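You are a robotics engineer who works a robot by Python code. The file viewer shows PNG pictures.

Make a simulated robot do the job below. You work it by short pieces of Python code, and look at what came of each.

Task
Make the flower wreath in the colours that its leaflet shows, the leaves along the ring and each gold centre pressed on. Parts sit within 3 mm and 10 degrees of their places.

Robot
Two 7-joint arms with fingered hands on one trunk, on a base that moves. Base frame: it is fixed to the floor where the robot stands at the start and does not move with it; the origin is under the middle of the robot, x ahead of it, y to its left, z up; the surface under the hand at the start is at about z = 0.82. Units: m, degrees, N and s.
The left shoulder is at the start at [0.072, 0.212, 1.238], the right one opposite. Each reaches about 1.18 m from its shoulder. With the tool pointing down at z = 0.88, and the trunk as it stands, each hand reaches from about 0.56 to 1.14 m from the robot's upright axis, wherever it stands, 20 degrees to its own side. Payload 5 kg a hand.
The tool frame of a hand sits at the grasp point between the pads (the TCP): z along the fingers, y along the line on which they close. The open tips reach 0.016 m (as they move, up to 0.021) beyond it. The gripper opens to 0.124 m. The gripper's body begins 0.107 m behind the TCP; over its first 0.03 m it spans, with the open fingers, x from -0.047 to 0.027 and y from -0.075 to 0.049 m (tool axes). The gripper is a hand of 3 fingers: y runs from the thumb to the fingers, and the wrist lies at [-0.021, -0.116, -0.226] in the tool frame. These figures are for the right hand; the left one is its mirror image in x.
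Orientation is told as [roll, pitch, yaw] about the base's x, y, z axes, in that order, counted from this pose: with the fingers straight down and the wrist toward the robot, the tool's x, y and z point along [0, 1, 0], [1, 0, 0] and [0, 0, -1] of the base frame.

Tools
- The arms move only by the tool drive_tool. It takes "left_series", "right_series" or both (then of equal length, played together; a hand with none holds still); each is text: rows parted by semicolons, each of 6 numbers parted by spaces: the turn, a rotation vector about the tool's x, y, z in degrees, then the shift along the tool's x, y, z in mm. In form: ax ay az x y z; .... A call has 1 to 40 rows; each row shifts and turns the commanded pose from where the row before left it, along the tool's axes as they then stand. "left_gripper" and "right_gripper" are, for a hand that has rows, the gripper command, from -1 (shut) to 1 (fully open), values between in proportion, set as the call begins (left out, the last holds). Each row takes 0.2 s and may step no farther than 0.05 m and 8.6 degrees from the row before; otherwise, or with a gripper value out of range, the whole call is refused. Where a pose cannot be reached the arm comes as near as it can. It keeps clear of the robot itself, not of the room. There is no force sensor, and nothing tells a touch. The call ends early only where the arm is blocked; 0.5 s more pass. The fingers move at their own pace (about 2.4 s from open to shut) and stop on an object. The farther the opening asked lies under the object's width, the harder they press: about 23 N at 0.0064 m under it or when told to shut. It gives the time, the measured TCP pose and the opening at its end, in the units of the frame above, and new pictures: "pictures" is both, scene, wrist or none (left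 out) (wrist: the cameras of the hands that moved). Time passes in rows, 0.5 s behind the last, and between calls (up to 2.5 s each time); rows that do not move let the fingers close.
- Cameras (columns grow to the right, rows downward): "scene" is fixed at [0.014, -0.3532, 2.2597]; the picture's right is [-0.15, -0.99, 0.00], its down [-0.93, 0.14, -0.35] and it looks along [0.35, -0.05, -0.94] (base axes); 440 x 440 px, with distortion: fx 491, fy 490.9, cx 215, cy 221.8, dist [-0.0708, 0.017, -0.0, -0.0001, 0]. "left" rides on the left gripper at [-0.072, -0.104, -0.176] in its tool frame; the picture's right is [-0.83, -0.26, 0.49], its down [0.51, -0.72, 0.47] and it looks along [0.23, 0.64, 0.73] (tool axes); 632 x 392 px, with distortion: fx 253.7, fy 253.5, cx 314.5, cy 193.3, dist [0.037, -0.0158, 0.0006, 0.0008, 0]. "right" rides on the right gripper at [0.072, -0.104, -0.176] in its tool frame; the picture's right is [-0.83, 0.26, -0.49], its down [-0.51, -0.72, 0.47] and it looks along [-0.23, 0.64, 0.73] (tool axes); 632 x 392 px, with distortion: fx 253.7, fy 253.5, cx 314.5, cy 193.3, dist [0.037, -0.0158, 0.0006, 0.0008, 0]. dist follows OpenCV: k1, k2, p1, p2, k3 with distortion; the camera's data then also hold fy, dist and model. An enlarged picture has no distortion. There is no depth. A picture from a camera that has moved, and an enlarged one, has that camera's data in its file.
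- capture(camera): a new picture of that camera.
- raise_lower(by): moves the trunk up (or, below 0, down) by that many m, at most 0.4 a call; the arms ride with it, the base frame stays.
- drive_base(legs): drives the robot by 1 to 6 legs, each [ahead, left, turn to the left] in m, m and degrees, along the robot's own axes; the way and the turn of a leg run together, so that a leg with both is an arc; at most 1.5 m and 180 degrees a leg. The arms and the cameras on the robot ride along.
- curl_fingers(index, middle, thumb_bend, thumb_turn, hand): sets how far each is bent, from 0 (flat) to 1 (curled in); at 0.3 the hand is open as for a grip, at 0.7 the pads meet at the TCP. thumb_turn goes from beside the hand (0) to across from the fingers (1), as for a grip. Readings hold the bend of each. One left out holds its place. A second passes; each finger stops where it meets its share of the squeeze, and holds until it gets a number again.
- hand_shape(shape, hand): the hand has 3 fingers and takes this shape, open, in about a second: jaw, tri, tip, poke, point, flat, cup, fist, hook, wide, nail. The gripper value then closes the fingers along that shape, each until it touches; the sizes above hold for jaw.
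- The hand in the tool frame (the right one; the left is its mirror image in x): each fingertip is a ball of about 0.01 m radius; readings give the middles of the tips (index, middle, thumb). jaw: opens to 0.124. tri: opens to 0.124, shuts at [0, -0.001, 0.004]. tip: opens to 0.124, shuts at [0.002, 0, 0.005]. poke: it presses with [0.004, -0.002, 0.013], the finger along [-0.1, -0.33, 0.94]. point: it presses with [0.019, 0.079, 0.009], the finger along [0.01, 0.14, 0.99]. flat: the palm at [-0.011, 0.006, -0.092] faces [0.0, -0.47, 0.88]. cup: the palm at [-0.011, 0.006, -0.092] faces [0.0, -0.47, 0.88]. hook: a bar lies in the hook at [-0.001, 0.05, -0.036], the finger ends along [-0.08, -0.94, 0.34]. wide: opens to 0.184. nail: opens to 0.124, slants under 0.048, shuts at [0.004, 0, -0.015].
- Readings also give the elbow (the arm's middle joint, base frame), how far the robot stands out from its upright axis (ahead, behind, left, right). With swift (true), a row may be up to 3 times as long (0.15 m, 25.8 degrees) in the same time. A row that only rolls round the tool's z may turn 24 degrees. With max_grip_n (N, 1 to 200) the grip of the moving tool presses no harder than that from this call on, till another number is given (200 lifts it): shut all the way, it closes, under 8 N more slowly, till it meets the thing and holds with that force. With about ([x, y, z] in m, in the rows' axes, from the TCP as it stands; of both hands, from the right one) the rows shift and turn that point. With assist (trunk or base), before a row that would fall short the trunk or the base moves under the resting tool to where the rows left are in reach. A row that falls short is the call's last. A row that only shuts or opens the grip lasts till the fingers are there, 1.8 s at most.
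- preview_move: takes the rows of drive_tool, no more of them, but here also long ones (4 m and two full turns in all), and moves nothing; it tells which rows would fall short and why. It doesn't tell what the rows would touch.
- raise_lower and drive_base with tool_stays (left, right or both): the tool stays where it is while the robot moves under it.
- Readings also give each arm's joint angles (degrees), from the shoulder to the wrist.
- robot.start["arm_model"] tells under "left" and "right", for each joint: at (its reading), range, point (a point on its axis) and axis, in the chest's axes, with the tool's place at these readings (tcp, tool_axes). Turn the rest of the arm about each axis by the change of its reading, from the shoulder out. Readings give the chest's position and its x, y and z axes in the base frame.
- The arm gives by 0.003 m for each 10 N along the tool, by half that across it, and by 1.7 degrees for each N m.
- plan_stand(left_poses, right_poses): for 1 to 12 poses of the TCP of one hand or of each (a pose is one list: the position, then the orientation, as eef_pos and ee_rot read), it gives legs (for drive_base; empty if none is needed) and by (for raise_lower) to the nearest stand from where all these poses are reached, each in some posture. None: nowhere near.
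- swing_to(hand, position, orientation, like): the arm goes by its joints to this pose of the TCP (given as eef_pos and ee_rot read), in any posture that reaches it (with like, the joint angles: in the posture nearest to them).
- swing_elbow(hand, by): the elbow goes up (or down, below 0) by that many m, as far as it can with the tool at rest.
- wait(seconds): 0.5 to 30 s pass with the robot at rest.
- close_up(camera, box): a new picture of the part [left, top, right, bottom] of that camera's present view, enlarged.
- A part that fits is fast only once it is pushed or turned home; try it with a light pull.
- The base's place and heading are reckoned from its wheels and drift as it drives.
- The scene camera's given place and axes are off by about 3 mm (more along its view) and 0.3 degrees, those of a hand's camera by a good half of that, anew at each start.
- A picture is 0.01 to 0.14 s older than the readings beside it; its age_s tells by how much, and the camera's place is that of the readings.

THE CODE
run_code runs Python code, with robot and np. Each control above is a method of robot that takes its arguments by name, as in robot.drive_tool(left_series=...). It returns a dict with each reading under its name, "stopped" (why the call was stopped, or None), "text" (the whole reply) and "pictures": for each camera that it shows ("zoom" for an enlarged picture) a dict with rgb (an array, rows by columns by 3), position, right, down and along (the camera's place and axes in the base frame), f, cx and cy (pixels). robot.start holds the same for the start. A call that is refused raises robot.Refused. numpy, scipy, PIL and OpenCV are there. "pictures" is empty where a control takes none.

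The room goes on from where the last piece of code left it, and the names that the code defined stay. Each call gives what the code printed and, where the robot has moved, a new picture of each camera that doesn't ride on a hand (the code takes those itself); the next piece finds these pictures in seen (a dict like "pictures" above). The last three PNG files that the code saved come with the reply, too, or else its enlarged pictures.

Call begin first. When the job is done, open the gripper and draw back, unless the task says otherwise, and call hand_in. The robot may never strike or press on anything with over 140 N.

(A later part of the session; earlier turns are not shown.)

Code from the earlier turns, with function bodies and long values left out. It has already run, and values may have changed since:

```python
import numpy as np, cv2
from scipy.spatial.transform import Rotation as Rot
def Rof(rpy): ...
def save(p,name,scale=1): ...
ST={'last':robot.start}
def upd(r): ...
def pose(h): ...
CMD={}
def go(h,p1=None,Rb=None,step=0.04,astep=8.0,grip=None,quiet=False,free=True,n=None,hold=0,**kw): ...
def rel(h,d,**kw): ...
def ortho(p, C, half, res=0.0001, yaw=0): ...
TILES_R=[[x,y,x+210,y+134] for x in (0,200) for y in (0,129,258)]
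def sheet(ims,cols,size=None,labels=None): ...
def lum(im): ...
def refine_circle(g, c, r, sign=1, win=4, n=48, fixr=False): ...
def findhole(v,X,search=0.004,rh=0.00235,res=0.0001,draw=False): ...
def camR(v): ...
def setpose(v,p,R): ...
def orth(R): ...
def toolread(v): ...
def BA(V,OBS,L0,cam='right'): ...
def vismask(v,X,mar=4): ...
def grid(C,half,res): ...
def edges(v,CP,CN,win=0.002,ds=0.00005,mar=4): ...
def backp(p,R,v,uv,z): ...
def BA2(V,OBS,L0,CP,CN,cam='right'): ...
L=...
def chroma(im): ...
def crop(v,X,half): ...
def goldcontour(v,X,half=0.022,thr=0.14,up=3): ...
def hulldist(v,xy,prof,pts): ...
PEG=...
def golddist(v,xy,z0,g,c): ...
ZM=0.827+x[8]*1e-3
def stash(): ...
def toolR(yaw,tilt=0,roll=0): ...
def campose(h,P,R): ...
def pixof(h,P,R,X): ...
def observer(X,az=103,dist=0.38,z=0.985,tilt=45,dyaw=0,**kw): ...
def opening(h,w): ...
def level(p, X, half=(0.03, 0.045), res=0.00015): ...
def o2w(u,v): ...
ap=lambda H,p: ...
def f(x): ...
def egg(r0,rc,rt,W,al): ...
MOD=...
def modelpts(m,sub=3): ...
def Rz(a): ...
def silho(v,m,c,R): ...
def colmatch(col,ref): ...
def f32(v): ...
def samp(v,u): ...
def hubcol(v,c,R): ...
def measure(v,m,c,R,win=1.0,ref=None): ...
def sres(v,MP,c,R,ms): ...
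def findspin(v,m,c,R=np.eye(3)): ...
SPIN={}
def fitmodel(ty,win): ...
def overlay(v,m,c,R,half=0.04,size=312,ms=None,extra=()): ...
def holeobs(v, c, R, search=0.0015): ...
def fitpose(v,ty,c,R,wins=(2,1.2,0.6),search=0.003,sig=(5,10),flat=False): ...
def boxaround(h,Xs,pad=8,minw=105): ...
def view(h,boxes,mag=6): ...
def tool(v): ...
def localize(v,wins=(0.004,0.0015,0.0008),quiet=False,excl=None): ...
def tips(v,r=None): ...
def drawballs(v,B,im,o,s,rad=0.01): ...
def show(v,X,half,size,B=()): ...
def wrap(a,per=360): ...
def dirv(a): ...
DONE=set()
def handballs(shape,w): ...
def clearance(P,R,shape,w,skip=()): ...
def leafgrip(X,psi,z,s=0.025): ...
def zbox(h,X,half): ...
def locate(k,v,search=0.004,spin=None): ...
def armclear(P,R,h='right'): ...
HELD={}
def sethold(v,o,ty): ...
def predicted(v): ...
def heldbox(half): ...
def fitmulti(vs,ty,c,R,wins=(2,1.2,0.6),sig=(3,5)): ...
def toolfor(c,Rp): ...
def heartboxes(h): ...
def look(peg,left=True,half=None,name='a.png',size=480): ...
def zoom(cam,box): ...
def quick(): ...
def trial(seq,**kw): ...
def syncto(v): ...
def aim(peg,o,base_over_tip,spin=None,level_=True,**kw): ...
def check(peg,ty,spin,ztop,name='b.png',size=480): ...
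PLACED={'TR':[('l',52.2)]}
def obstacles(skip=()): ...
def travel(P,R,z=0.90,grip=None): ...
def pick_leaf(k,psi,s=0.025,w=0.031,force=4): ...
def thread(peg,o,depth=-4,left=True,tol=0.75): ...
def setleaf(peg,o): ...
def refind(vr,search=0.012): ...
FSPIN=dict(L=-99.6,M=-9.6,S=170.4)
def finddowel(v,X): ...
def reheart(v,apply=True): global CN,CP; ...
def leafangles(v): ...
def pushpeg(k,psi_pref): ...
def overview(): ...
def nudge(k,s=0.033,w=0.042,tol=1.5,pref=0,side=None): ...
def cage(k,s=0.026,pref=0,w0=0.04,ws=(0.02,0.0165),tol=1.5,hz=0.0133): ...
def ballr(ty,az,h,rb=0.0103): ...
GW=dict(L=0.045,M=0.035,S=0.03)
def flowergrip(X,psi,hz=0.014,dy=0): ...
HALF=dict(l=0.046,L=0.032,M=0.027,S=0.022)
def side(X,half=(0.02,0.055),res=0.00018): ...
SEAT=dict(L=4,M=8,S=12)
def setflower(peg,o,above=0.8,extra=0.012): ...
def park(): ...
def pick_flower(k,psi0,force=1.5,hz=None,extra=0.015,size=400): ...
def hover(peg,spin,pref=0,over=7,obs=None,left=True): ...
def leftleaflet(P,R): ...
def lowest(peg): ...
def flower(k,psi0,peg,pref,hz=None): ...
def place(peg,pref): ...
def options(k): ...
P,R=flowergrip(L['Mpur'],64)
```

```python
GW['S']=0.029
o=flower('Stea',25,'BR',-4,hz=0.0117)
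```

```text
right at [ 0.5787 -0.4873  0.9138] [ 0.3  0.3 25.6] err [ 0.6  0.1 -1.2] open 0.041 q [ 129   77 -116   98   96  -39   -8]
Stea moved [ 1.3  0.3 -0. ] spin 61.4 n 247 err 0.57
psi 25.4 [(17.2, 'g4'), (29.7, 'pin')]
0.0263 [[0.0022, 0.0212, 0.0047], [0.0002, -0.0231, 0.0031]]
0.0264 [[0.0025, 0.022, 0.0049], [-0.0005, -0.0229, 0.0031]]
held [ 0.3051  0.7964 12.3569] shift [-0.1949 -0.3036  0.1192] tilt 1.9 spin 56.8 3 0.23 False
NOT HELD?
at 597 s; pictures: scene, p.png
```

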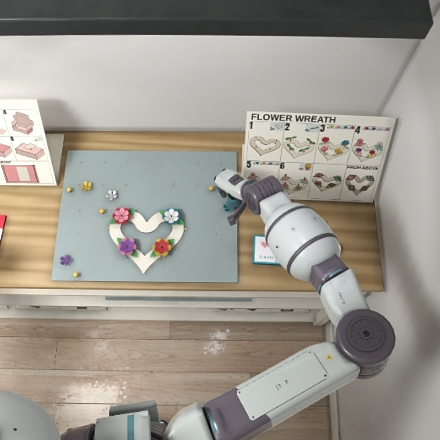

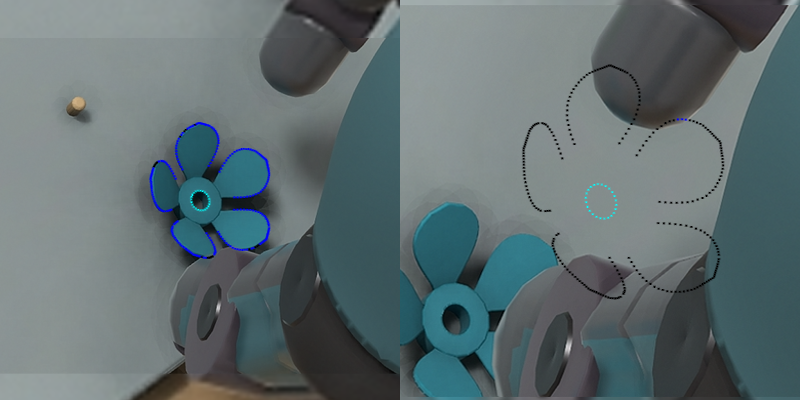

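```python
k='Stea';w=0.044
P,R=flowergrip(L[k],25,0.0117,0.0018);go('right',P+[0,0,0.03],R,grip=opening('right',w),hold=4,quiet=True)
observer(P,az=115,dist=0.50,z=0.975,quiet=True)
vr=view('right',heartboxes('right')+[zbox('right',L[k],0.04)]);localize(vr);o=locate(k,vr,search=0.012);syncto(vr)
psi=25+wrap(SPIN[k]+36-25,72);P,R=flowergrip(L[k],psi,0.0117,0.0018);print(psi,clearance(P,R,'tip',w,[k]))
go('right',P,R,step=0.006,free=False)
Xs=L[k]+[0,0,0.008]
def both():
    vr=view('right',[zbox('right',L[k],0.025)]);return np.hstack([side(Xs,(0.018,0.04),0.00016),show(vr,L[k],0.027,225)[:225]]) if False else np.hstack([side(Xs,(0.018,0.032),0.00016)[:225],show(vr,L[k],0.027,225)])
ims=[both()]
for ww in(0.033,0.029):
    r=go('right',grip=opening('right',ww),hold=5,max_grip_n=1.2,free=False,quiet=True);print(r['right_opening'],r['right_fingertips'][::2]);ims.append(both())
save(sheet(ims,2),'a.png')
```

```text
elbow [0.1462, 0.3271, 0.8225]
loc right 99 shift [-0.36 -1.15 -1.    0.03 -0.09  0.18] res 0.021 px
Stea moved [-4.8 -2.6 -0. ] spin 66.3 n 201 err 0.37
30.292830430565374 [(21.3, 'g4'), (29.3, 'pin'), (35.1, 'pin')]
right at [ 0.5764 -0.4867  0.8466] [ 0.1 -0.3 30.1] err [1.6 3.1 3.3] open 0.0447 q [ 124   75 -119   95  103  -32  -20]
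0.0366 [[0.0014, 0.0291, 0.0043], [0.0002, -0.028, 0.0021]]
0.0365 [[0.0014, 0.0291, 0.0043], [0.0002, -0.028, 0.0021]]
at 605 s; pictures: scene, a.png
```

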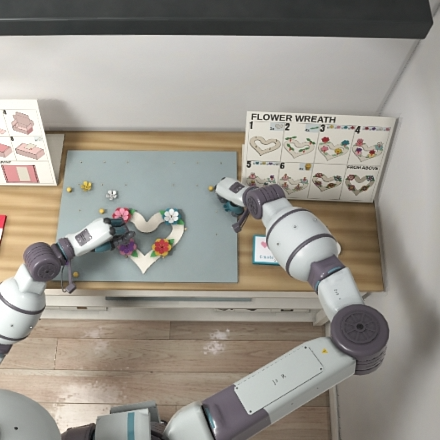

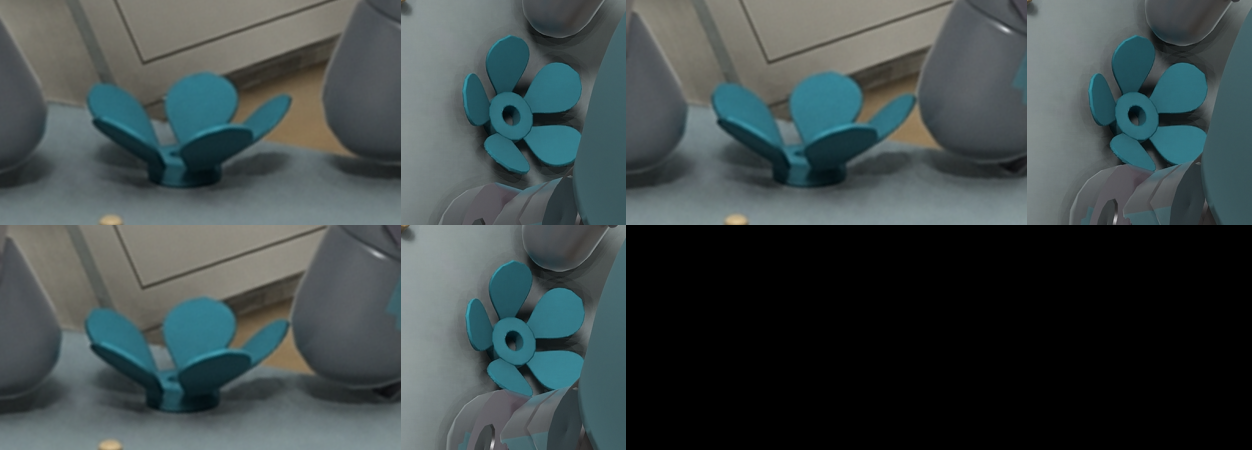

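```python
go('right',grip=opening('right',0.042),hold=4,max_grip_n=1.5,free=False,quiet=True)
rel('right',[0,0,4],free=False,quiet=True);rel('right',[0,0,-2.7],free=False,quiet=True)
ims=[both()]
for ww in(0.032,0.026):
    r=go('right',grip=opening('right',ww),hold=5,max_grip_n=1.5,free=False,quiet=True);print(r['right_opening'],r['right_fingertips'][::2]);ims.append(both())
r=rel('right',[0,0,4],step=0.002,free=False,quiet=True);print(r['right_opening'],r['right_fingertips'][::2]);ims.append(both())
save(sheet(ims,2),'a.png')
```

```text
0.0348 [[0.0021, 0.0256, 0.0049], [-0.0002, -0.026, 0.003]]
0.0348 [[0.0021, 0.0256, 0.0049], [-0.0002, -0.026, 0.003]]
0.0279 [[0.0011, 0.0243, 0.0052], [0.0004, -0.0245, 0.005]]
at 612 s; pictures: scene, a.png
```

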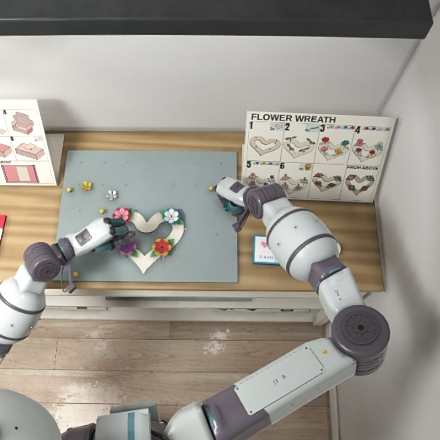

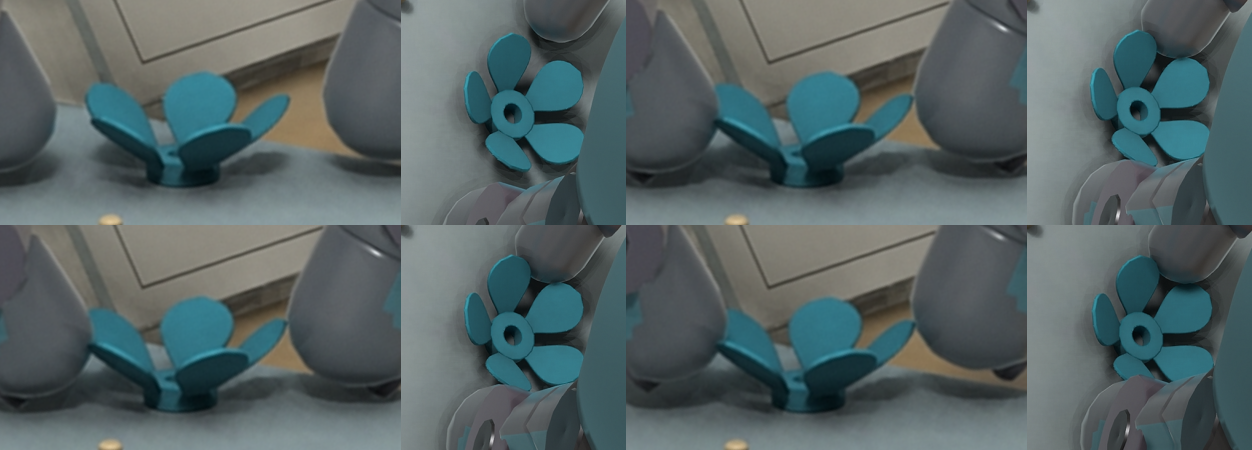

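```python
go('right',grip=opening('right',0.040),hold=4,max_grip_n=1.5,free=False,quiet=True)
r=rel('right',[0,0,-2.6],free=False,quiet=True);print(CMD['right']['p'],pose('right')[0])
ims=[both()]
for ww in(0.031,0.025):
    r=go('right',grip=opening('right',ww),hold=5,max_grip_n=1.5,free=False,quiet=True);print(r['right_opening'],r['right_fingertips'][::2]);ims.append(both())
r=rel('right',[0,0,4],step=0.002,free=False,quiet=True);print(r['right_opening'],r['right_fingertips'][::2]);ims.append(both())
save(sheet(ims,2),'a.png')
```

```text
[ 0.5748 -0.4898  0.846 ] [ 0.5754 -0.4894  0.8478]
0.0313 [[0.0005, 0.0252, 0.0046], [-0.0001, -0.0262, 0.004]]
0.0253 [[0.0019, 0.0231, 0.0037], [-0.0001, -0.0244, 0.0038]]
0.0248 [[0.0016, 0.0214, 0.004], [-0.0001, -0.0244, 0.0038]]
at 622 s; pictures: scene, a.png
```

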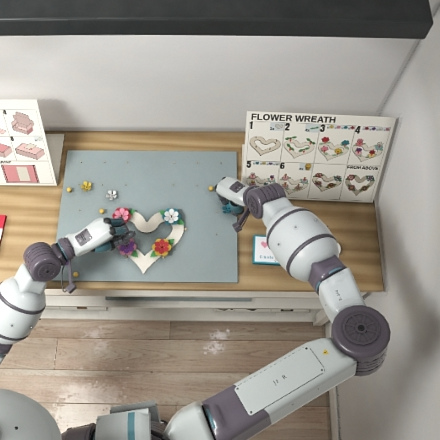

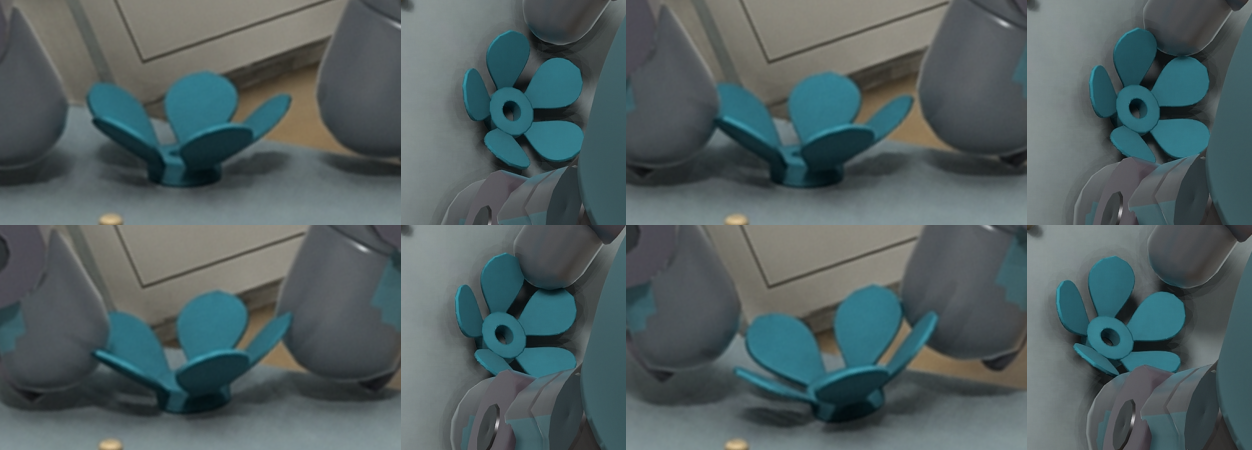

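```python
go('right',grip=opening('right',0.046),hold=5,max_grip_n=1.5,free=False,quiet=True)
rel('right',[0,0,25],step=0.006,quiet=True)
vr=view('right',heartboxes('right')+[zbox('right',L[k],0.04)]);localize(vr);o=locate(k,vr,search=0.012);syncto(vr)
o2=fitpose(vr,'S',o['c'],o['R']);print('tilt',o2['tilt'])
def chordgrip(k,psi0,hz):
    # petal points along -x of the tool; the notches at +-36 from it would be too close, so use those at +-108 from the opposite notch
    psi=psi0+wrap(SPIN[k]+90-psi0,72)   # petal 0 along tool -x  (azimuth psi-90)
    return psi
for h in(0.0125,0.0135,0.015): print(h,ballr('S',36,h),ballr('M',30,h),ballr('L',30,h))
print(SPIN[k]);save(overlay(vr,MOD['S'],o['c'],o['R'],0.04,420,o['ms']),'a.png')
```

```text
loc right 120 shift [-0.25 -0.04  0.27  0.16 -0.12  0.09] res 0.021 px
Stea moved [-8.5  3.9 -0. ] spin 51.9 n 238 err 0.41
tilt 0.11137643241418672
0.0125 (np.float64(24.0), array([ 9.6, 11.8, 11. ])) (np.float64(29.5), array([15.5, 13.9, 10.9])) (np.float64(34.4), array([19.9, 16.7, 10. ]))
0.0135 (np.float64(23.8), array([ 9.6, 11.8, 11. ])) (np.float64(29.3), array([15.4, 14.2, 11.1])) (np.float64(34.1), array([19.9, 16.7, 10. ]))
0.015 (np.float64(23.3), array([14.5,  5.1, 11.3])) (np.float64(28.8), array([15.4, 14.2, 11.1])) (np.float64(33.3), array([19.9, 16.7, 10. ]))
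51.90973938043981
at 626 s; pictures: scene, a.png
```

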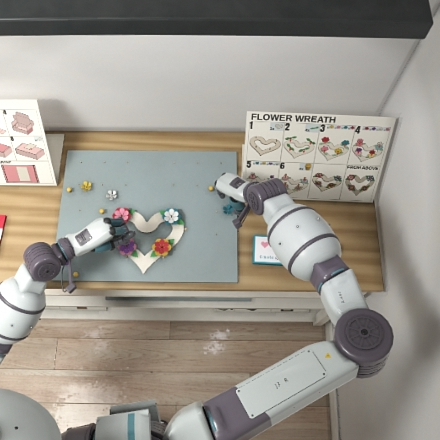

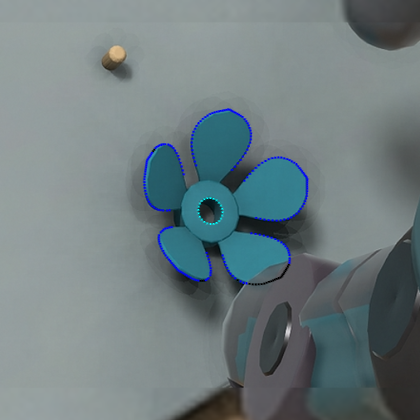

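```python
def chordpose(k,psi0,hz):
    psi=psi0+wrap(SPIN[k]-90-psi0,72);R=Rof([0,0,psi]);P=L[k]-R@[0.0008+0.007,-0.0005,0];P[2]=ZM+hz+0.0045;return P,R,psi
for kk in('Stea','Swhi','Spur','Syel'): print(kk,[(round(chordpose(kk,p,0.013)[2]),clearance(*chordpose(kk,p,0.013)[:2],'tip',0.04,[kk])[0]) for p in(-72,0,72)])
P,R,psi=chordpose(k,34,0.0133);go('right',P+[0,0,0.022],R,grip=opening('right',0.04),quiet=True,hold=2)
vr=view('right',heartboxes('right')+[zbox('right',L[k],0.04)]);localize(vr);o=locate(k,vr,spin=SPIN[k]);syncto(vr)
P,R,psi=chordpose(k,34,0.0133);go('right',P,R,step=0.005,free=False);Xs=L[k]+[0,0,0.008]
ims=[both()]
for ww in(0.027,0.020):
    r=go('right',grip=opening('right',ww),hold=5,max_grip_n=1.5,free=False,quiet=True);print(r['right_opening'],r['right_fingertips'][::2]);ims.append(both())
r=rel('right',[0,0,4],step=0.002,free=False,quiet=True);print(r['right_opening'],r['right_fingertips'][::2]);ims.append(both())
save(sheet(ims,2),'a.png')
```

```text
Stea [(-38, (25.8, 'pin')), (34, (25.4, 'pin')), (106, (-2.9, 'pin'))]
Swhi [(-67, (12.6, 'g2')), (5, (5.9, 'L@TL')), (77, (19.9, 'pin'))]
Spur [(-37, (26.9, 'g3')), (35, (7.6, 'g3')), (107, (46.8, 'g3'))]
Syel [(-79, (6.8, 'pin')), (-7, (27.2, 'pin')), (65, (-4.0, 'pin'))]
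loc right 109 shift [-0.4  -0.31  0.16  0.23 -0.15  0.01] res 0.019 px
Stea moved [-0.   0.1 -0. ] spin 51.9 n 245 err 0.45
right at [ 0.5724 -0.4908  0.8459] [ 0.1  0.4 33.6] err [0.7 0.2 1. ] open 0.039 q [ 125   75 -119   94  107  -34  -26]
0.0321 [[0.0023, 0.0219, 0.0052], [0.0011, -0.0255, 0.0036]]
0.032 [[0.0026, 0.0219, 0.0036], [0.0011, -0.0255, 0.0036]]
0.0251 [[0.0018, 0.022, 0.0056], [0.0011, -0.0236, 0.0038]]
at 641 s; pictures: scene, a.png
```

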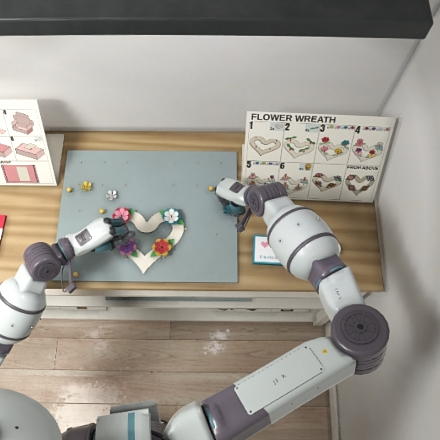

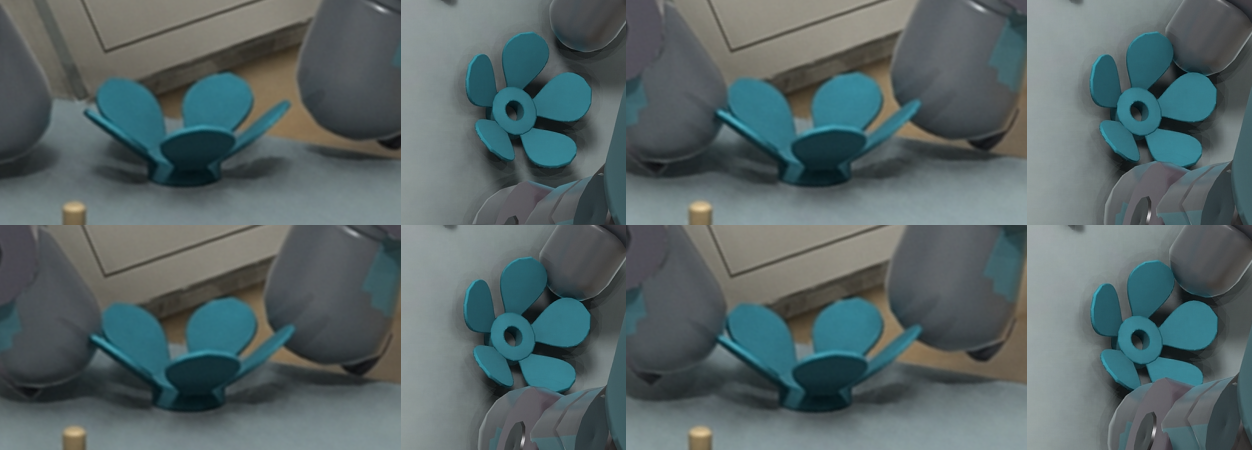

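```python
go('right',grip=opening('right',0.036),hold=4,max_grip_n=2,free=False,quiet=True)
P2=P.copy();P2[2]=0.8462;r=go('right',P2,R,free=False)
ims=[both()]
r=go('right',grip=opening('right',0.018),hold=7,max_grip_n=2,free=False,quiet=True);print(r['right_opening'],r['right_fingertips'][::2]);ims.append(both())
r=rel('right',[0,0,4],step=0.002,free=False,quiet=True);print(r['right_opening'],r['right_fingertips'][::2]);ims.append(both())
r=upd(robot.wait(seconds=2));print(r['right_opening'],r['right_fingertips'][::2]);ims.append(both())
save(sheet(ims,2),'a.png')
```

```text
right at [ 0.5705 -0.4902  0.8469] [ 0.1  0.5 33.6] err [-1.2  0.8  0.7] open 0.0364 q [ 124   75 -118   94  107  -34  -26]
0.0211 [[0.0023, 0.0207, 0.0054], [0.0002, -0.0224, 0.0042]]
0.0207 [[0.0023, 0.0207, 0.0054], [0.0005, -0.0215, 0.0041]]
0.0207 [[0.0023, 0.0207, 0.0054], [0.0005, -0.0215, 0.0041]]
at 648 s; pictures: scene, a.png
```

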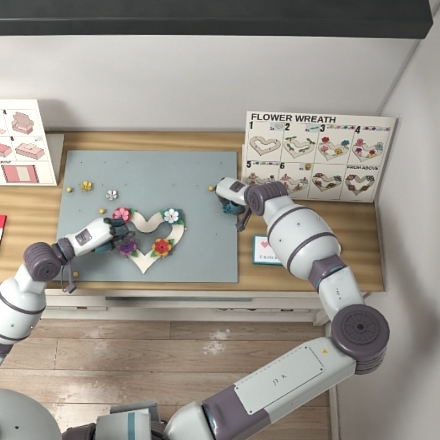

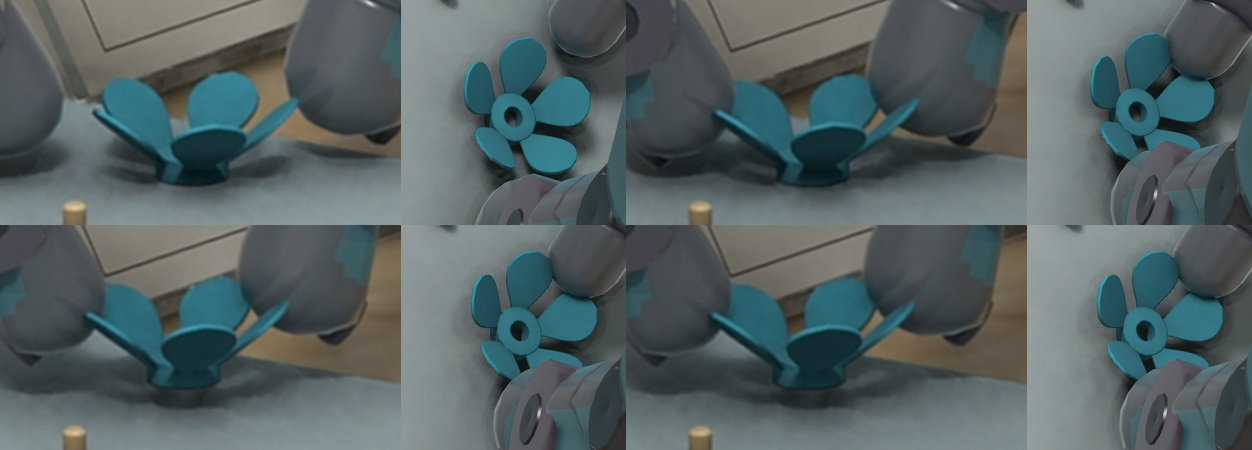

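```python
def after_lift(k,P,R):
    ty=k[0];HELD.update(ty=ty,c=R.T@(L[k]-P),R=R.T@Rz(SPIN[k]),k=k);c0=HELD['c'].copy()
    r=go('right',P+[0,0,0.048],step=0.006,quiet=True);print(r['right_opening'],r['right_fingertips'][::2])
    vr=view('right',[heldbox(HALF[ty])]);c,Rp=predicted(vr);o=fitpose(vr,ty,c,Rp,wins=(3,2,1.2,0.6),search=0.006,sig=(1,8));sethold(vr,o,ty)
    print('held',HELD['c']*1000,'shift',(HELD['c']-c0)*1000,'tilt %.1f spin %.1f'%(o['tilt'],o['spin']),o['n'],'%.2f'%o['err'],o['hole'])
    save(overlay(vr,MOD[ty],o['c'],o['R'],HALF[ty]*1.4,400,o['ms']),'p.png')
    if not(o['hole'] and o['n']>60 and o['tilt']<15): print('NOT HELD?');return None
    DONE.add(k);return o
o=after_lift(k,P2,R)
if o: park();o=place('BR',14)
```

```text
0.0207 [[0.0023, 0.0207, 0.0054], [0.0005, -0.0215, 0.0041]]
held [ 8.2317 -0.9307 15.3805] shift [ 0.4317 -0.4307  0.2805] tilt 1.4 spin 53.6 207 0.39 True
right at [ 0.4777 -0.276   0.9202] [-1.5  0.4 12.3] err [ 0.9 -0.   0.2] open 0.0209 q [ 129   72 -116  130   50  -54   59]
elbow [0.1361, 0.4456, 0.8711]
loc right 138 shift [-0.55  0.52  0.38  0.14 -0.04  0.14] res 0.021 px
loc left 155 shift [-1.48 -2.46 -0.81  0.    0.18 -0.03] res 0.018 px
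hub-peg xy 0.08 1.02 | base over tip 6.0 over ring 29.0 | tilt 1.0 spin 32.5 n [207, 153] [0.44, 0.23] True slip [-0.5  0.6  1.7]
pre [-0.57  0.07  1.04]
loc right 135 shift [-0.45 -0.9  -0.29 -0.03  0.03  0.1 ] res 0.023 px
loc left 148 shift [-1.77 -2.38 -0.91 -0.05  0.21 -0.02] res 0.020 px
hub-peg xy -0.27 -0.61 | base over tip -4.3 over ring 18.7 | tilt 0.3 spin 32.3 n [0, 0] [9, 9] False slip [ 0. -0. -0.]
slip 0.0 turn 0.0 on True
release 2.2 above the seat
loc right 141 shift [-0.77 -1.   -0.85  0.13  0.04  0.11] res 0.024 px
loc left 157 shift [-1.69 -2.44 -0.86  0.01  0.19 -0.02] res 0.015 px
off [-0.5 -0.1 -0.1] tilt 0.4 spin 28.1 err -4.1 [238, 177] [0.27, 0.28]
at 666 s; pictures: scene, p.png, a.png, b.png
```

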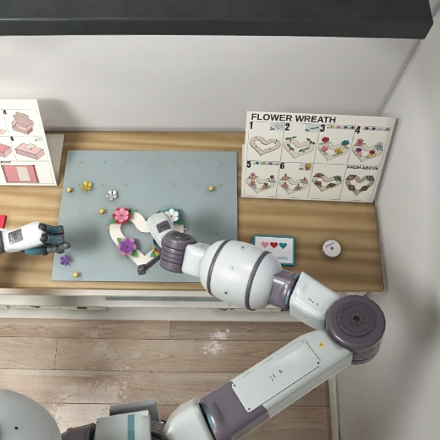

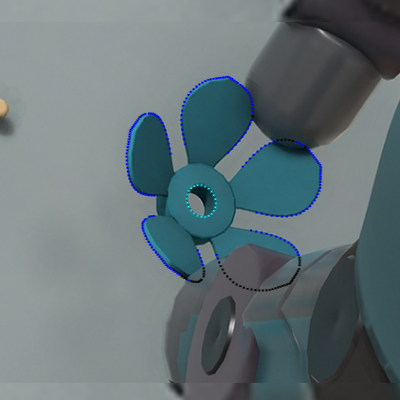

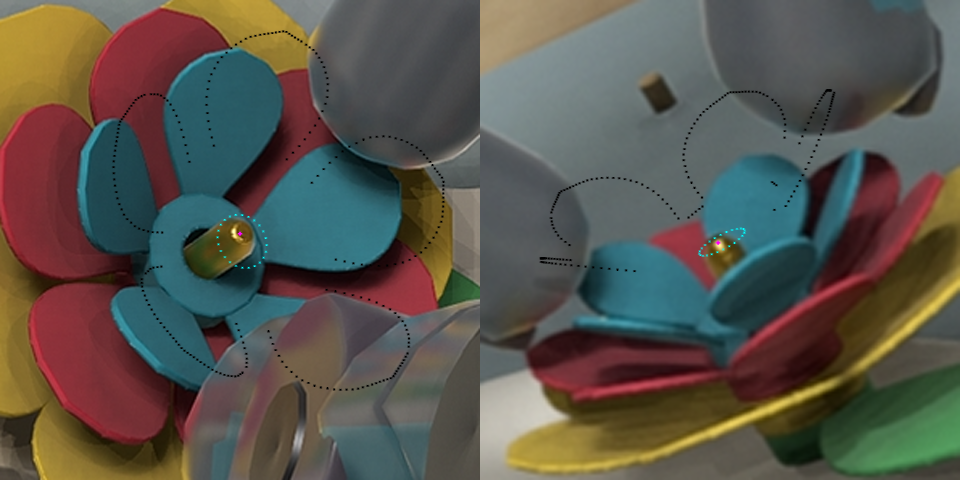

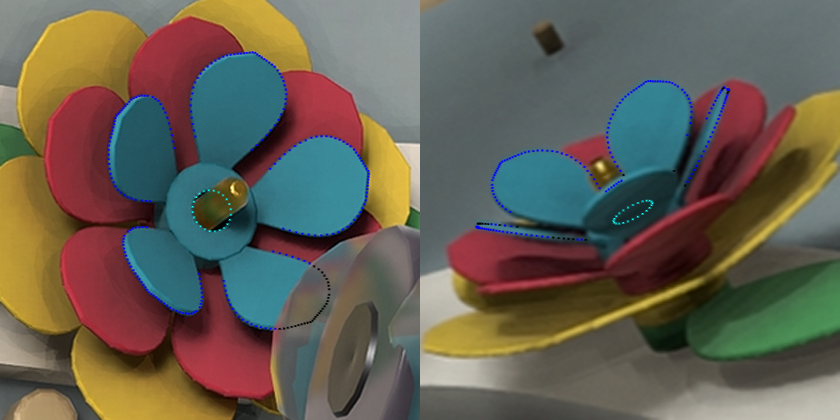

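```python
def thread(peg,o,depth=-4,left=True,tol=0.65):
    aim(peg,o,2.2,spin=HELD['spin'])
    for it in range(4):
        c,v=quick();syncto(v);d=(c-PEG[peg])*1000-[0,0,27];print('pre',d.round(2))
        if np.hypot(*d[:2])<tol or it==3: break
        aim(peg,o,5,level_=False);aim(peg,o,2.2,level_=False)
    old=HELD['c'].copy();oR=HELD['R'].copy()
    aim(peg,o,depth,level_=False,step=0.0015)
    o=look(peg,left=left);o['slip']=np.linalg.norm(HELD['c']-old)*1000;o['turn']=np.degrees(np.linalg.norm(Rot.from_matrix(oR.T@HELD['R']).as_rotvec()))
    d=(o['c']-PEG[peg])*1000-[0,0,27];o['on']=bool(d[2]<-2.0 and np.hypot(*d[:2])<1.2 and min(o['n'])>30)
    print('slip %.1f turn %.1f on %s'%(o['slip'],o['turn'],o['on']));return o
def nailpose(k,psi0,nb=0.0063):
    psi=psi0+wrap(SPIN[k]-90-psi0,72);R=Rof([0,0,psi]);P=L[k]-R@[0.004+0.0065,-0.0008,0];P[2]=ZM+nb-0.0033;return P,R,psi
for kk in('Swhi','Spur','Syel'): print(kk,[(round(nailpose(kk,p)[2]),clearance(*nailpose(kk,p)[:2],'nail',0.036,[kk])[0]) for p in(-72,0,72)])
k='Syel';rel('right',[0,0,30],quiet=True);park();upd(robot.hand_shape(shape='nail',hand='right'))
P,R,psi=nailpose(k,0);travel(P,R,z=0.90,grip=opening('right',0.036));go('right',P+[0,0,0.025],R,quiet=True,hold=2,step=0.015)
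vr=view('right',[zbox('right',L[k],0.04)]);o=locate(k,vr,spin=SPIN[k]);syncto(vr)
P,R,psi=nailpose(k,0);go('right',P,R,step=0.005,free=False)
def own(X,half=0.03,size=400): return show(view('right',[zbox('right',X,half)]),X,half,size)
ims=[own(L[k])]
r=go('right',grip=opening('right',0.010),hold=7,max_grip_n=1.8,free=False,quiet=True);print(r['right_opening'],r['right_fingertips'][::2]);ims.append(own(L[k]))
r=rel('right',[0,0,6],step=0.002,free=False,quiet=True);print(r['right_opening'],r['right_fingertips'][::2]);ims.append(own(L[k]+[0,0,0.006]))
save(sheet(ims,3),'a.png')
```

```text
Swhi [(-67, (5.2, 'g2')), (5, (-11.5, 'L@TL')), (77, (8.8, 'Syel'))]
Spur [(-37, (26.8, 'g3')), (35, (-7.3, 'g3')), (107, (45.9, 'g3'))]
Syel [(-79, (-5.3, 'g1')), (-7, (23.8, 'pin')), (65, (0.1, 'pin'))]
right at [ 0.7184 -0.0662  0.8985] [-0.3  0.4 -6.6] err [ 3.2 -2.3 -1.5] open 0.0369 q [ 121   30 -109   92   55  -63   82]
Syel moved [-0.7  0.9 -0.1] spin 11.1 n 236 err 0.27
right at [ 0.7147 -0.0616  0.8298] [-0.2  0.2 -7. ] err [ 0.3  1.4 -0.3] open 0.0359 q [ 117   29 -111   90   49  -60   86]
0.0168 [[0.0049, 0.0161, -0.0143], [0.0031, -0.0232, -0.0156]]
0.0153 [[0.0049, 0.0161, -0.0143], [0.0034, -0.0221, -0.0177]]
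at 678 s; pictures: scene, a.png
```

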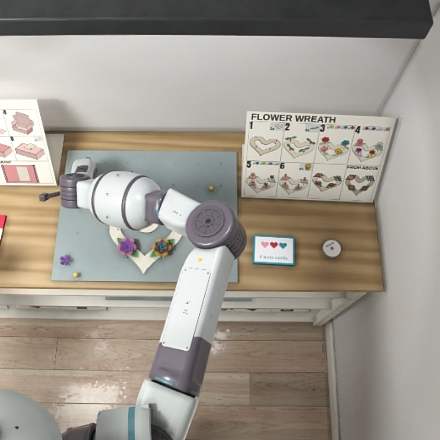

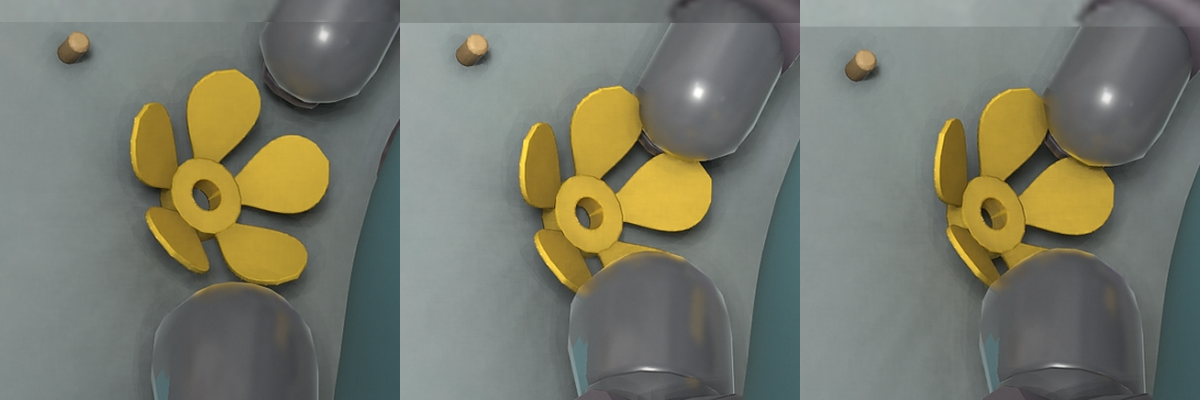

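```python
o=after_lift(k,P,R)
if o:
    print(np.degrees(Rot.from_matrix(o['R']@Rz(o['spin']).T).as_rotvec())@R)
    r=upd(robot.wait(seconds=3));print(r['right_opening'])
    vr=view('right',[heldbox(HALF['S'])]);c,Rp=predicted(vr);o=fitpose(vr,'S',c,Rp,sig=(1,8));sethold(vr,o,'S');print(HELD['c']*1000,o['tilt'],o['n'],o['err'])
```

```text
0.0153 [[0.0049, 0.0161, -0.0143], [0.0034, -0.0221, -0.0177]]
held [11.8144 -3.6355 -0.9718] shift [ 1.3144 -2.8355 -0.0095] tilt 10.4 spin 13.0 188 0.47 True
[3.8682 9.6923 0.0311]
0.0153
[11.7572 -3.542  -0.8095] 10.345582137781603 190 0.4652559061136531
at 683 s; pictures: scene, p.png
```

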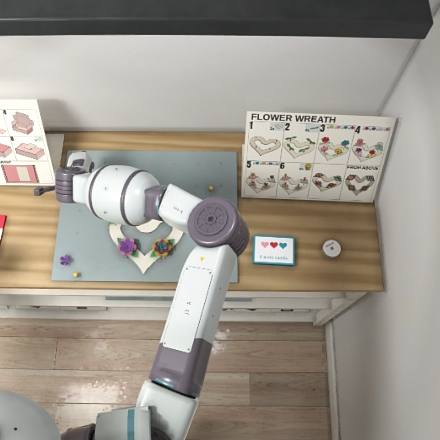

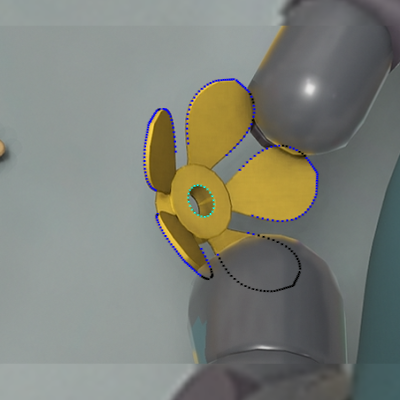

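```python
_lowest_tip=lowest
def lowest(peg):
    if ST['last']['right_shape']!='nail': return _lowest_tip(peg)
    ty,sp=PLACED[peg][-1];Pt=modelpts(MOD[ty],sub=4)[0];pts=np.vstack([(Pt*f+(1-f)*Pt.mean(1,keepdims=True)).reshape(-1,3) for f in(1,0.7,0.4)])
    pts=pts@Rz(sp).T+PEG[peg]+[0,0,SEAT[ty]*1e-3+0.004];ft=np.array(ST['last']['right_fingertips'])
    B=np.array([ft[j]+[x,sg*y,0.0095] for j,sg in((0,1),(2,-1)) for x in(-0.004,0,0.004) for y in np.arange(-0.005,0.016,0.002)])
    for above in np.arange(0.8,12,0.2):
        P,R=toolfor(PEG[peg]+[0,0,(SEAT[HELD['ty']]+above+4)*1e-3],Rz(HELD['spin']));W=B@R.T+P
        dxy=np.linalg.norm(W[:,None,:2]-pts[None,:,:2],axis=2);dz=W[:,None,2]-pts[None,:,2]
        if not((dxy<0.0025)&(dz<0.0032)).any(): return above
def place(peg,pref,extra=None):
    o=hover(peg,FSPIN[HELD['ty']],pref)
    if not(o['hole'] and min(o['n'])>30 and max(o['err'])<1.6): print('CHECK hover');return o
    o=thread(peg,o)
    if o['on']:
        ab=lowest(peg);print('release %.1f above the seat'%ab);o=setflower(peg,o,min(ab,23-SEAT[HELD['ty']]-4.5),extra=extra or (0.022 if ST['last']['right_shape']=='nail' else 0.012))
    return o
o=place('BL',14)
```

```text
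right at [ 0.4983 -0.1748  0.9196] [-9.5 -4.  12.6] err [-0.2  0.6 -0.4] open 0.0153 q [ 129   55 -118  132   37  -66   78]
elbow [0.1058, 0.4897, 0.8836]
loc right 70 shift [-0.89 -0.12 -0.13  0.08  0.05 -0.04] res 0.019 px
loc left 132 shift [-1.95 -2.08 -2.1   0.11  0.18  0.08] res 0.016 px
hub-peg xy -0.43 0.02 | base over tip 5.7 over ring 28.7 | tilt 0.7 spin 32.0 n [181, 140] [0.44, 0.25] True slip [-0.1  0.4  0.3]
pre [-0.12  0.04  2.53]
loc right 81 shift [-0.65 -0.37  0.39  0.01 -0.04 -0.17] res 0.026 px
loc left 129 shift [-0.79 -2.33 -2.03  0.09  0.19 -0.08] res 0.016 px
hub-peg xy -0.40 0.26 | base over tip -3.4 over ring 19.6 | tilt 0.1 spin 31.7 n [190, 148] [0.43, 0.31] True slip [-0.   0.1  0. ]
slip 0.1 turn 0.3 on True
release 0.8 above the seat
loc right 82 shift [ 1.23 -0.32  0.44 -0.01 -0.03 -0.19] res 0.019 px
loc left 154 shift [-0.14 -2.7  -2.21  0.09  0.19 -0.14] res 0.018 px
off [-0.6  0.1 -0. ] tilt 0.5 spin 32.0 err -0.2 [262, 164] [0.29, 0.2]
at 696 s; pictures: scene, a.png, b.png
```

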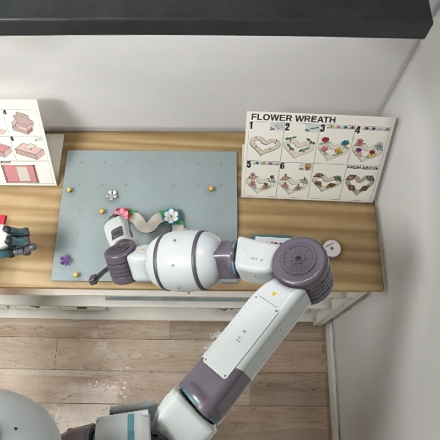

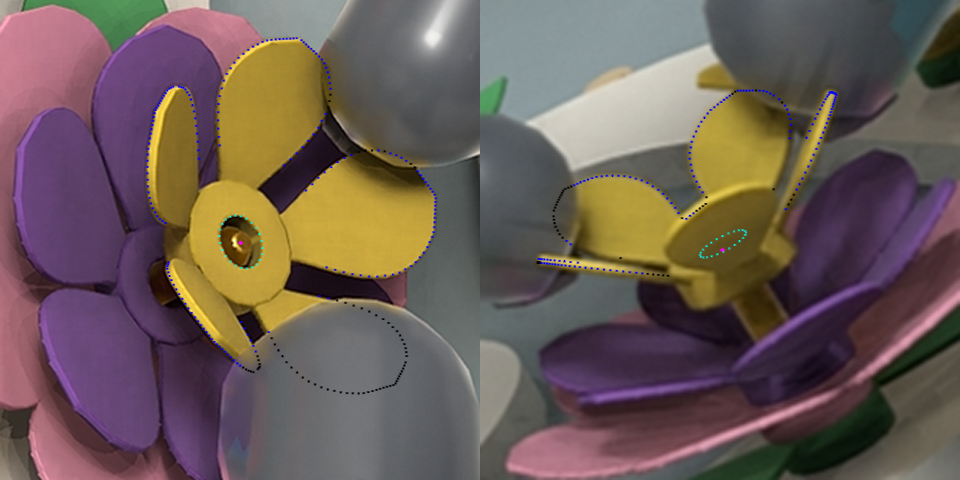

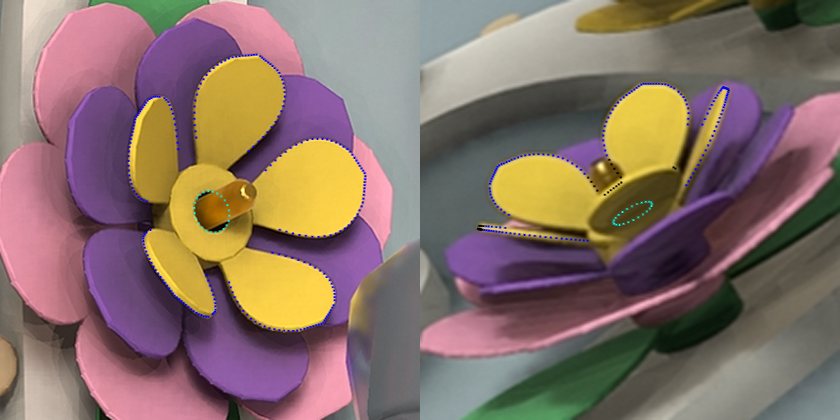

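```python
def pick_small(k,psi0):
    p=CMD['right']['p'];go('right',[p[0],p[1],max(p[2],0.91)],quiet=True,step=0.02);park()
    P,R,psi=nailpose(k,psi0);print(clearance(P,R,'nail',0.036,[k]));travel(P,R,z=0.91,grip=opening('right',0.036));go('right',P+[0,0,0.025],R,quiet=True,hold=2,step=0.015)
    vr=view('right',[zbox('right',L[k],0.04)]);old=L[k].copy();o=locate(k,vr,spin=SPIN[k])
    if o is None or o['n']<80 or np.linalg.norm(L[k]-old)>0.004: save(show(vr,old,0.09,700),'a.png');print('CHECK');return None
    syncto(vr);P,R,psi=nailpose(k,psi0);go('right',P,R,step=0.005,free=False,quiet=True)
    r=go('right',grip=opening('right',0.010),hold=7,max_grip_n=1.8,free=False,quiet=True);print(r['right_opening'],r['right_fingertips'][::2])
    rel('right',[0,0,6],step=0.002,free=False,quiet=True)
    return after_lift(k,P,R)
print([(round(nailpose('Swhi',p)[2]),clearance(*nailpose('Swhi',p)[:2],'nail',0.036,['Swhi'])[:2]) for p in(-72,0,72)])
o=pick_small('Spur',-37)
if o: o=place('TR',14)
```

```text
[(-67, [(5.2, 'g2'), (10.2, 'pin')]), (5, [(-11.5, 'L@TL'), (-7.8, 'M@TL')]), (77, [(21.0, 'pin'), (24.2, 'pin')])]
[(26.8, 'g3'), (89.3, 'ring'), (89.4, 'ring')]
right at [0.4752 0.0185 0.9112] [ -0.1   0.2 -37.3] err [-0.9  1.8  1.2] open 0.0361 q [ 119   22 -105  119   58 -103  135]
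Spur moved [ 0.   0.1 -0.1] spin 52.6 n 233 err 0.42
0.0189 [[0.0052, 0.0179, -0.0145], [0.0033, -0.0228, -0.0164]]
0.0117 [[0.006, 0.0143, -0.015], [0.0025, -0.0159, -0.0168]]
held [10.4582 -0.6005 -1.1218] shift [-0.0418  0.1995 -0.1595] tilt 1.4 spin 51.2 1 0.08 False
NOT HELD?
at 708 s; pictures: scene, p.png
```

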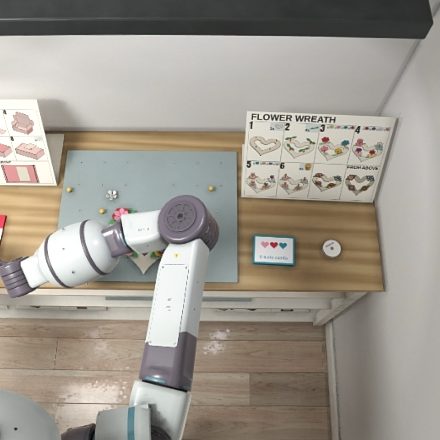

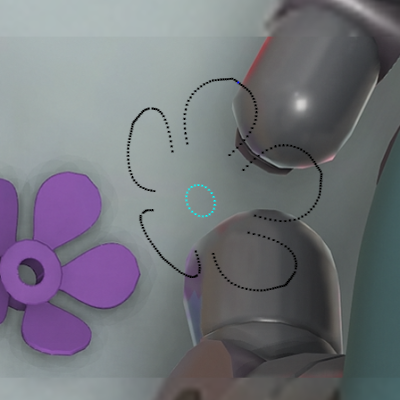

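```python
go('right',grip=opening('right',0.05),hold=3,quiet=True)
vr=view('right',TILES_R+[zbox('right',L['Spur']+dirv(53)*0.015,0.04)],mag=4)
save(np.hstack([show(vr,L['Spur']+dirv(53)*0.012,0.04,560),cv2.resize(ortho(vr,L['Spur'],0.07,0.00025),(560,560))]),'a.png')
```

```text
at 710 s; pictures: scene, a.png
```

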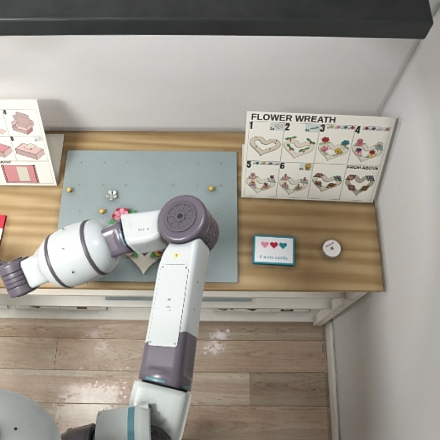

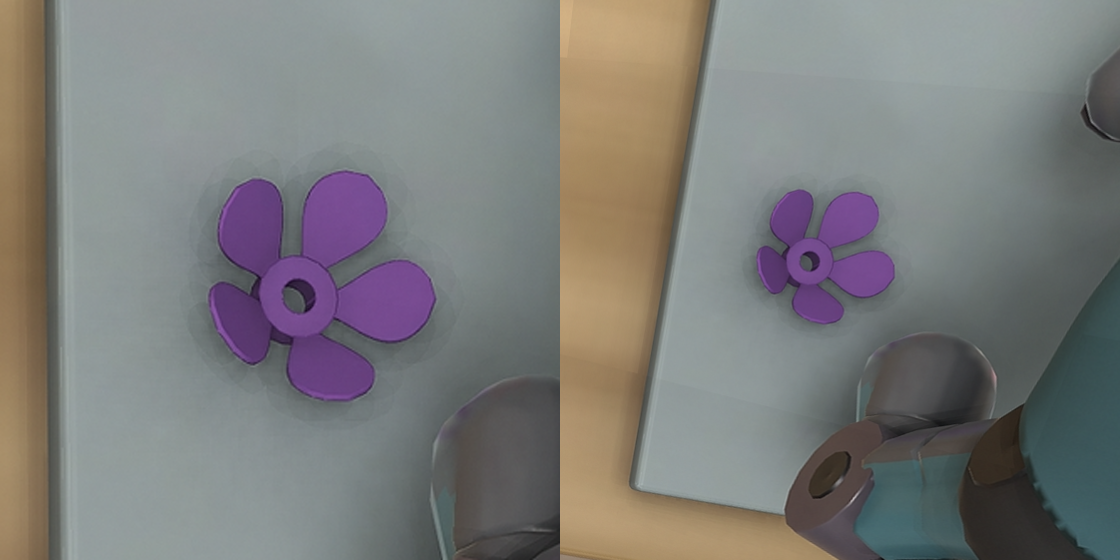

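```python
k='Spur';L[k]=L[k]+[0.0045,0.0076,0];o=locate(k,vr,search=0.005)
def nailpose2(k,psi0,nb=0.006):
    psi=psi0+wrap(SPIN[k]+36-psi0,72);R=Rof([0,0,psi]);P=L[k]-R@[0.004,-0.0005,0];P[2]=ZM+nb-0.0033;return P,R,psi
for kk in('Spur','Swhi'): print(kk,[(round(nailpose2(kk,p)[2]),clearance(*nailpose2(kk,p)[:2],'nail',0.04,[kk])[0]) for p in(-72,0,72)])
```

```text
Spur moved [ 0.2 -0.1 -0. ] spin 33.7 n 268 err 0.30
Spur [(-74, (44.6, 'g3')), (-2, (16.9, 'g3')), (70, (18.8, 'g3'))]
Swhi [(-85, (18.0, 'pin')), (-13, (2.3, 'L@TL')), (59, (12.4, 'L@TL'))]
at 710 s; pictures: none, as the robot has not moved
```

```python
P,R,psi=nailpose2(k,0);go('right',P+[0,0,0.04],R,grip=opening('right',0.04),quiet=True);go('right',P+[0,0,0.025],R,quiet=True,hold=2)
observer(L[k],az=100,dist=0.42,z=0.975,quiet=True)
vr=view('right',[zbox('right',L[k],0.04)]);o=locate(k,vr,spin=SPIN[k]);syncto(vr)
P,R,psi=nailpose2(k,0);go('right',P,R,step=0.005,free=False);Xs=L[k]+[0,0,0.008]
ims=[both()]
r=go('right',grip=opening('right',0.016),hold=7,max_grip_n=1.8,free=False,quiet=True);print(r['right_opening'],r['right_fingertips'][::2]);ims.append(both())
r=rel('right',[0,0,4],step=0.002,free=False,quiet=True);print(r['right_opening'],r['right_fingertips'][::2]);ims.append(both())
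r=upd(robot.wait(seconds=3));print(r['right_opening'],r['right_fingertips'][::2]);ims.append(both())
save(sheet(ims,2),'a.png')
```

```text
elbow [0.0652, 0.5462, 0.9162]
Spur moved [ 0.4 -0.2  0. ] spin 33.6 n 211 err 0.56
right at [0.4868 0.0286 0.8289] [ 0.  -0.2 -2.6] err [-0.5 -0.3 -0.9] open 0.0407 q [ 117   27 -115  120   39  -78  110]
0.0226 [[0.0057, 0.0192, -0.0148], [0.0027, -0.0232, -0.0174]]
0.0184 [[0.0052, 0.0187, -0.0141], [0.0023, -0.0203, -0.0165]]
0.0167 [[0.0053, 0.0179, -0.0143], [0.0025, -0.0203, -0.0167]]
at 722 s; pictures: scene, a.png
```

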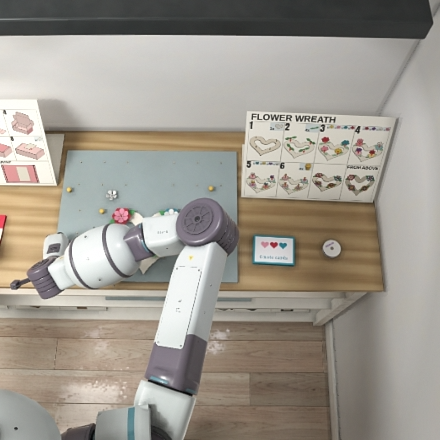

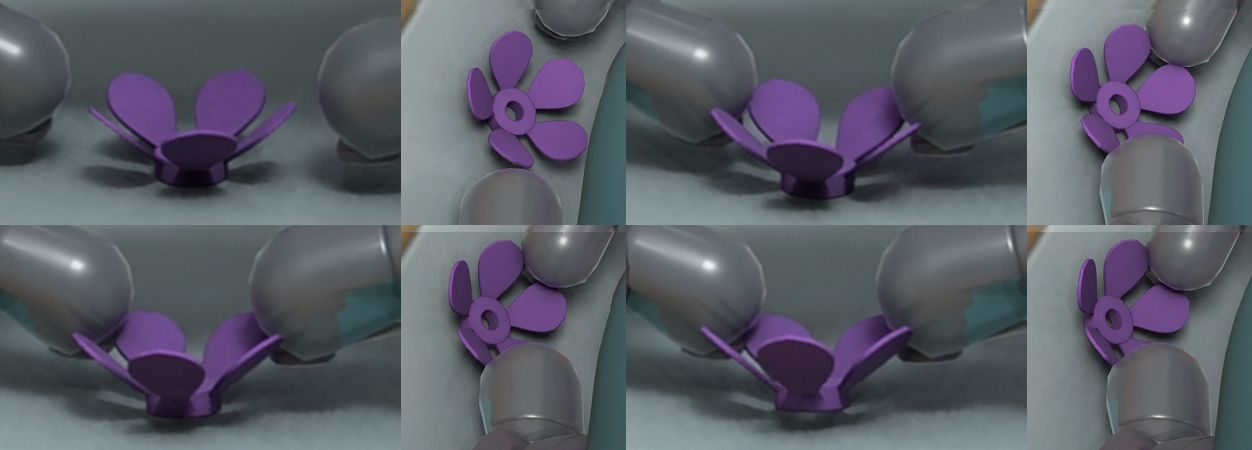

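```python
HELD.update(ty='S',c=np.array([0.0115,-0.001,-0.001]),R=R.T@Rot.from_rotvec(R[:,1]*np.radians(10)).as_matrix()@Rz(psi+90),k=k)
def meas_held(search=0.006):
    vr=view('right',[heldbox(HALF['S']*1.2)]);c,Rp=predicted(vr);o=fitpose(vr,'S',c,Rp,wins=(3,2,1.2,0.6),search=search,sig=(1.5,8));sethold(vr,o,'S')
    print(HELD['c']*1000,'tilt %.1f'%o['tilt'],(np.degrees(Rot.from_matrix(o['R']@Rz(o['spin']).T).as_rotvec())@CMD['right']['R']).round(1),o['n'],'%.2f'%o['err'],o['hole'],ST['last']['right_opening']);return vr,o
vr,o=meas_held();vr,o=meas_held()
upd(robot.wait(seconds=5));vr,o=meas_held()
rel('right',[0,0,4],step=0.004,free=False,quiet=True);rel('right',[0,8,0],step=0.008,free=False,quiet=True);rel('right',[0,-8,0],step=0.008,free=False,quiet=True);vr,o=meas_held()
save(np.hstack([overlay(vr,MOD['S'],o['c'],o['R'],0.03,400,o['ms']),side(o['c'],(0.02,0.03),0.0001)[:400]]),'a.png')
```

```text
[11.8437 -1.4305 -0.7011] tilt 11.1 [ 3.8 10.4 -0.3] 188 0.61 True 0.0167
[11.8852 -1.4901 -0.7949] tilt 11.2 [ 3.8 10.5 -0.3] 189 0.54 True 0.0167
[11.8699 -1.4581 -0.7462] tilt 11.2 [ 3.8 10.5 -0.3] 188 0.54 True 0.0167
[11.8443 -1.3801 -0.6627] tilt 11.1 [ 3.8 10.4 -0.3] 188 0.48 True 0.0167
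at 729 s; pictures: scene, a.png
```

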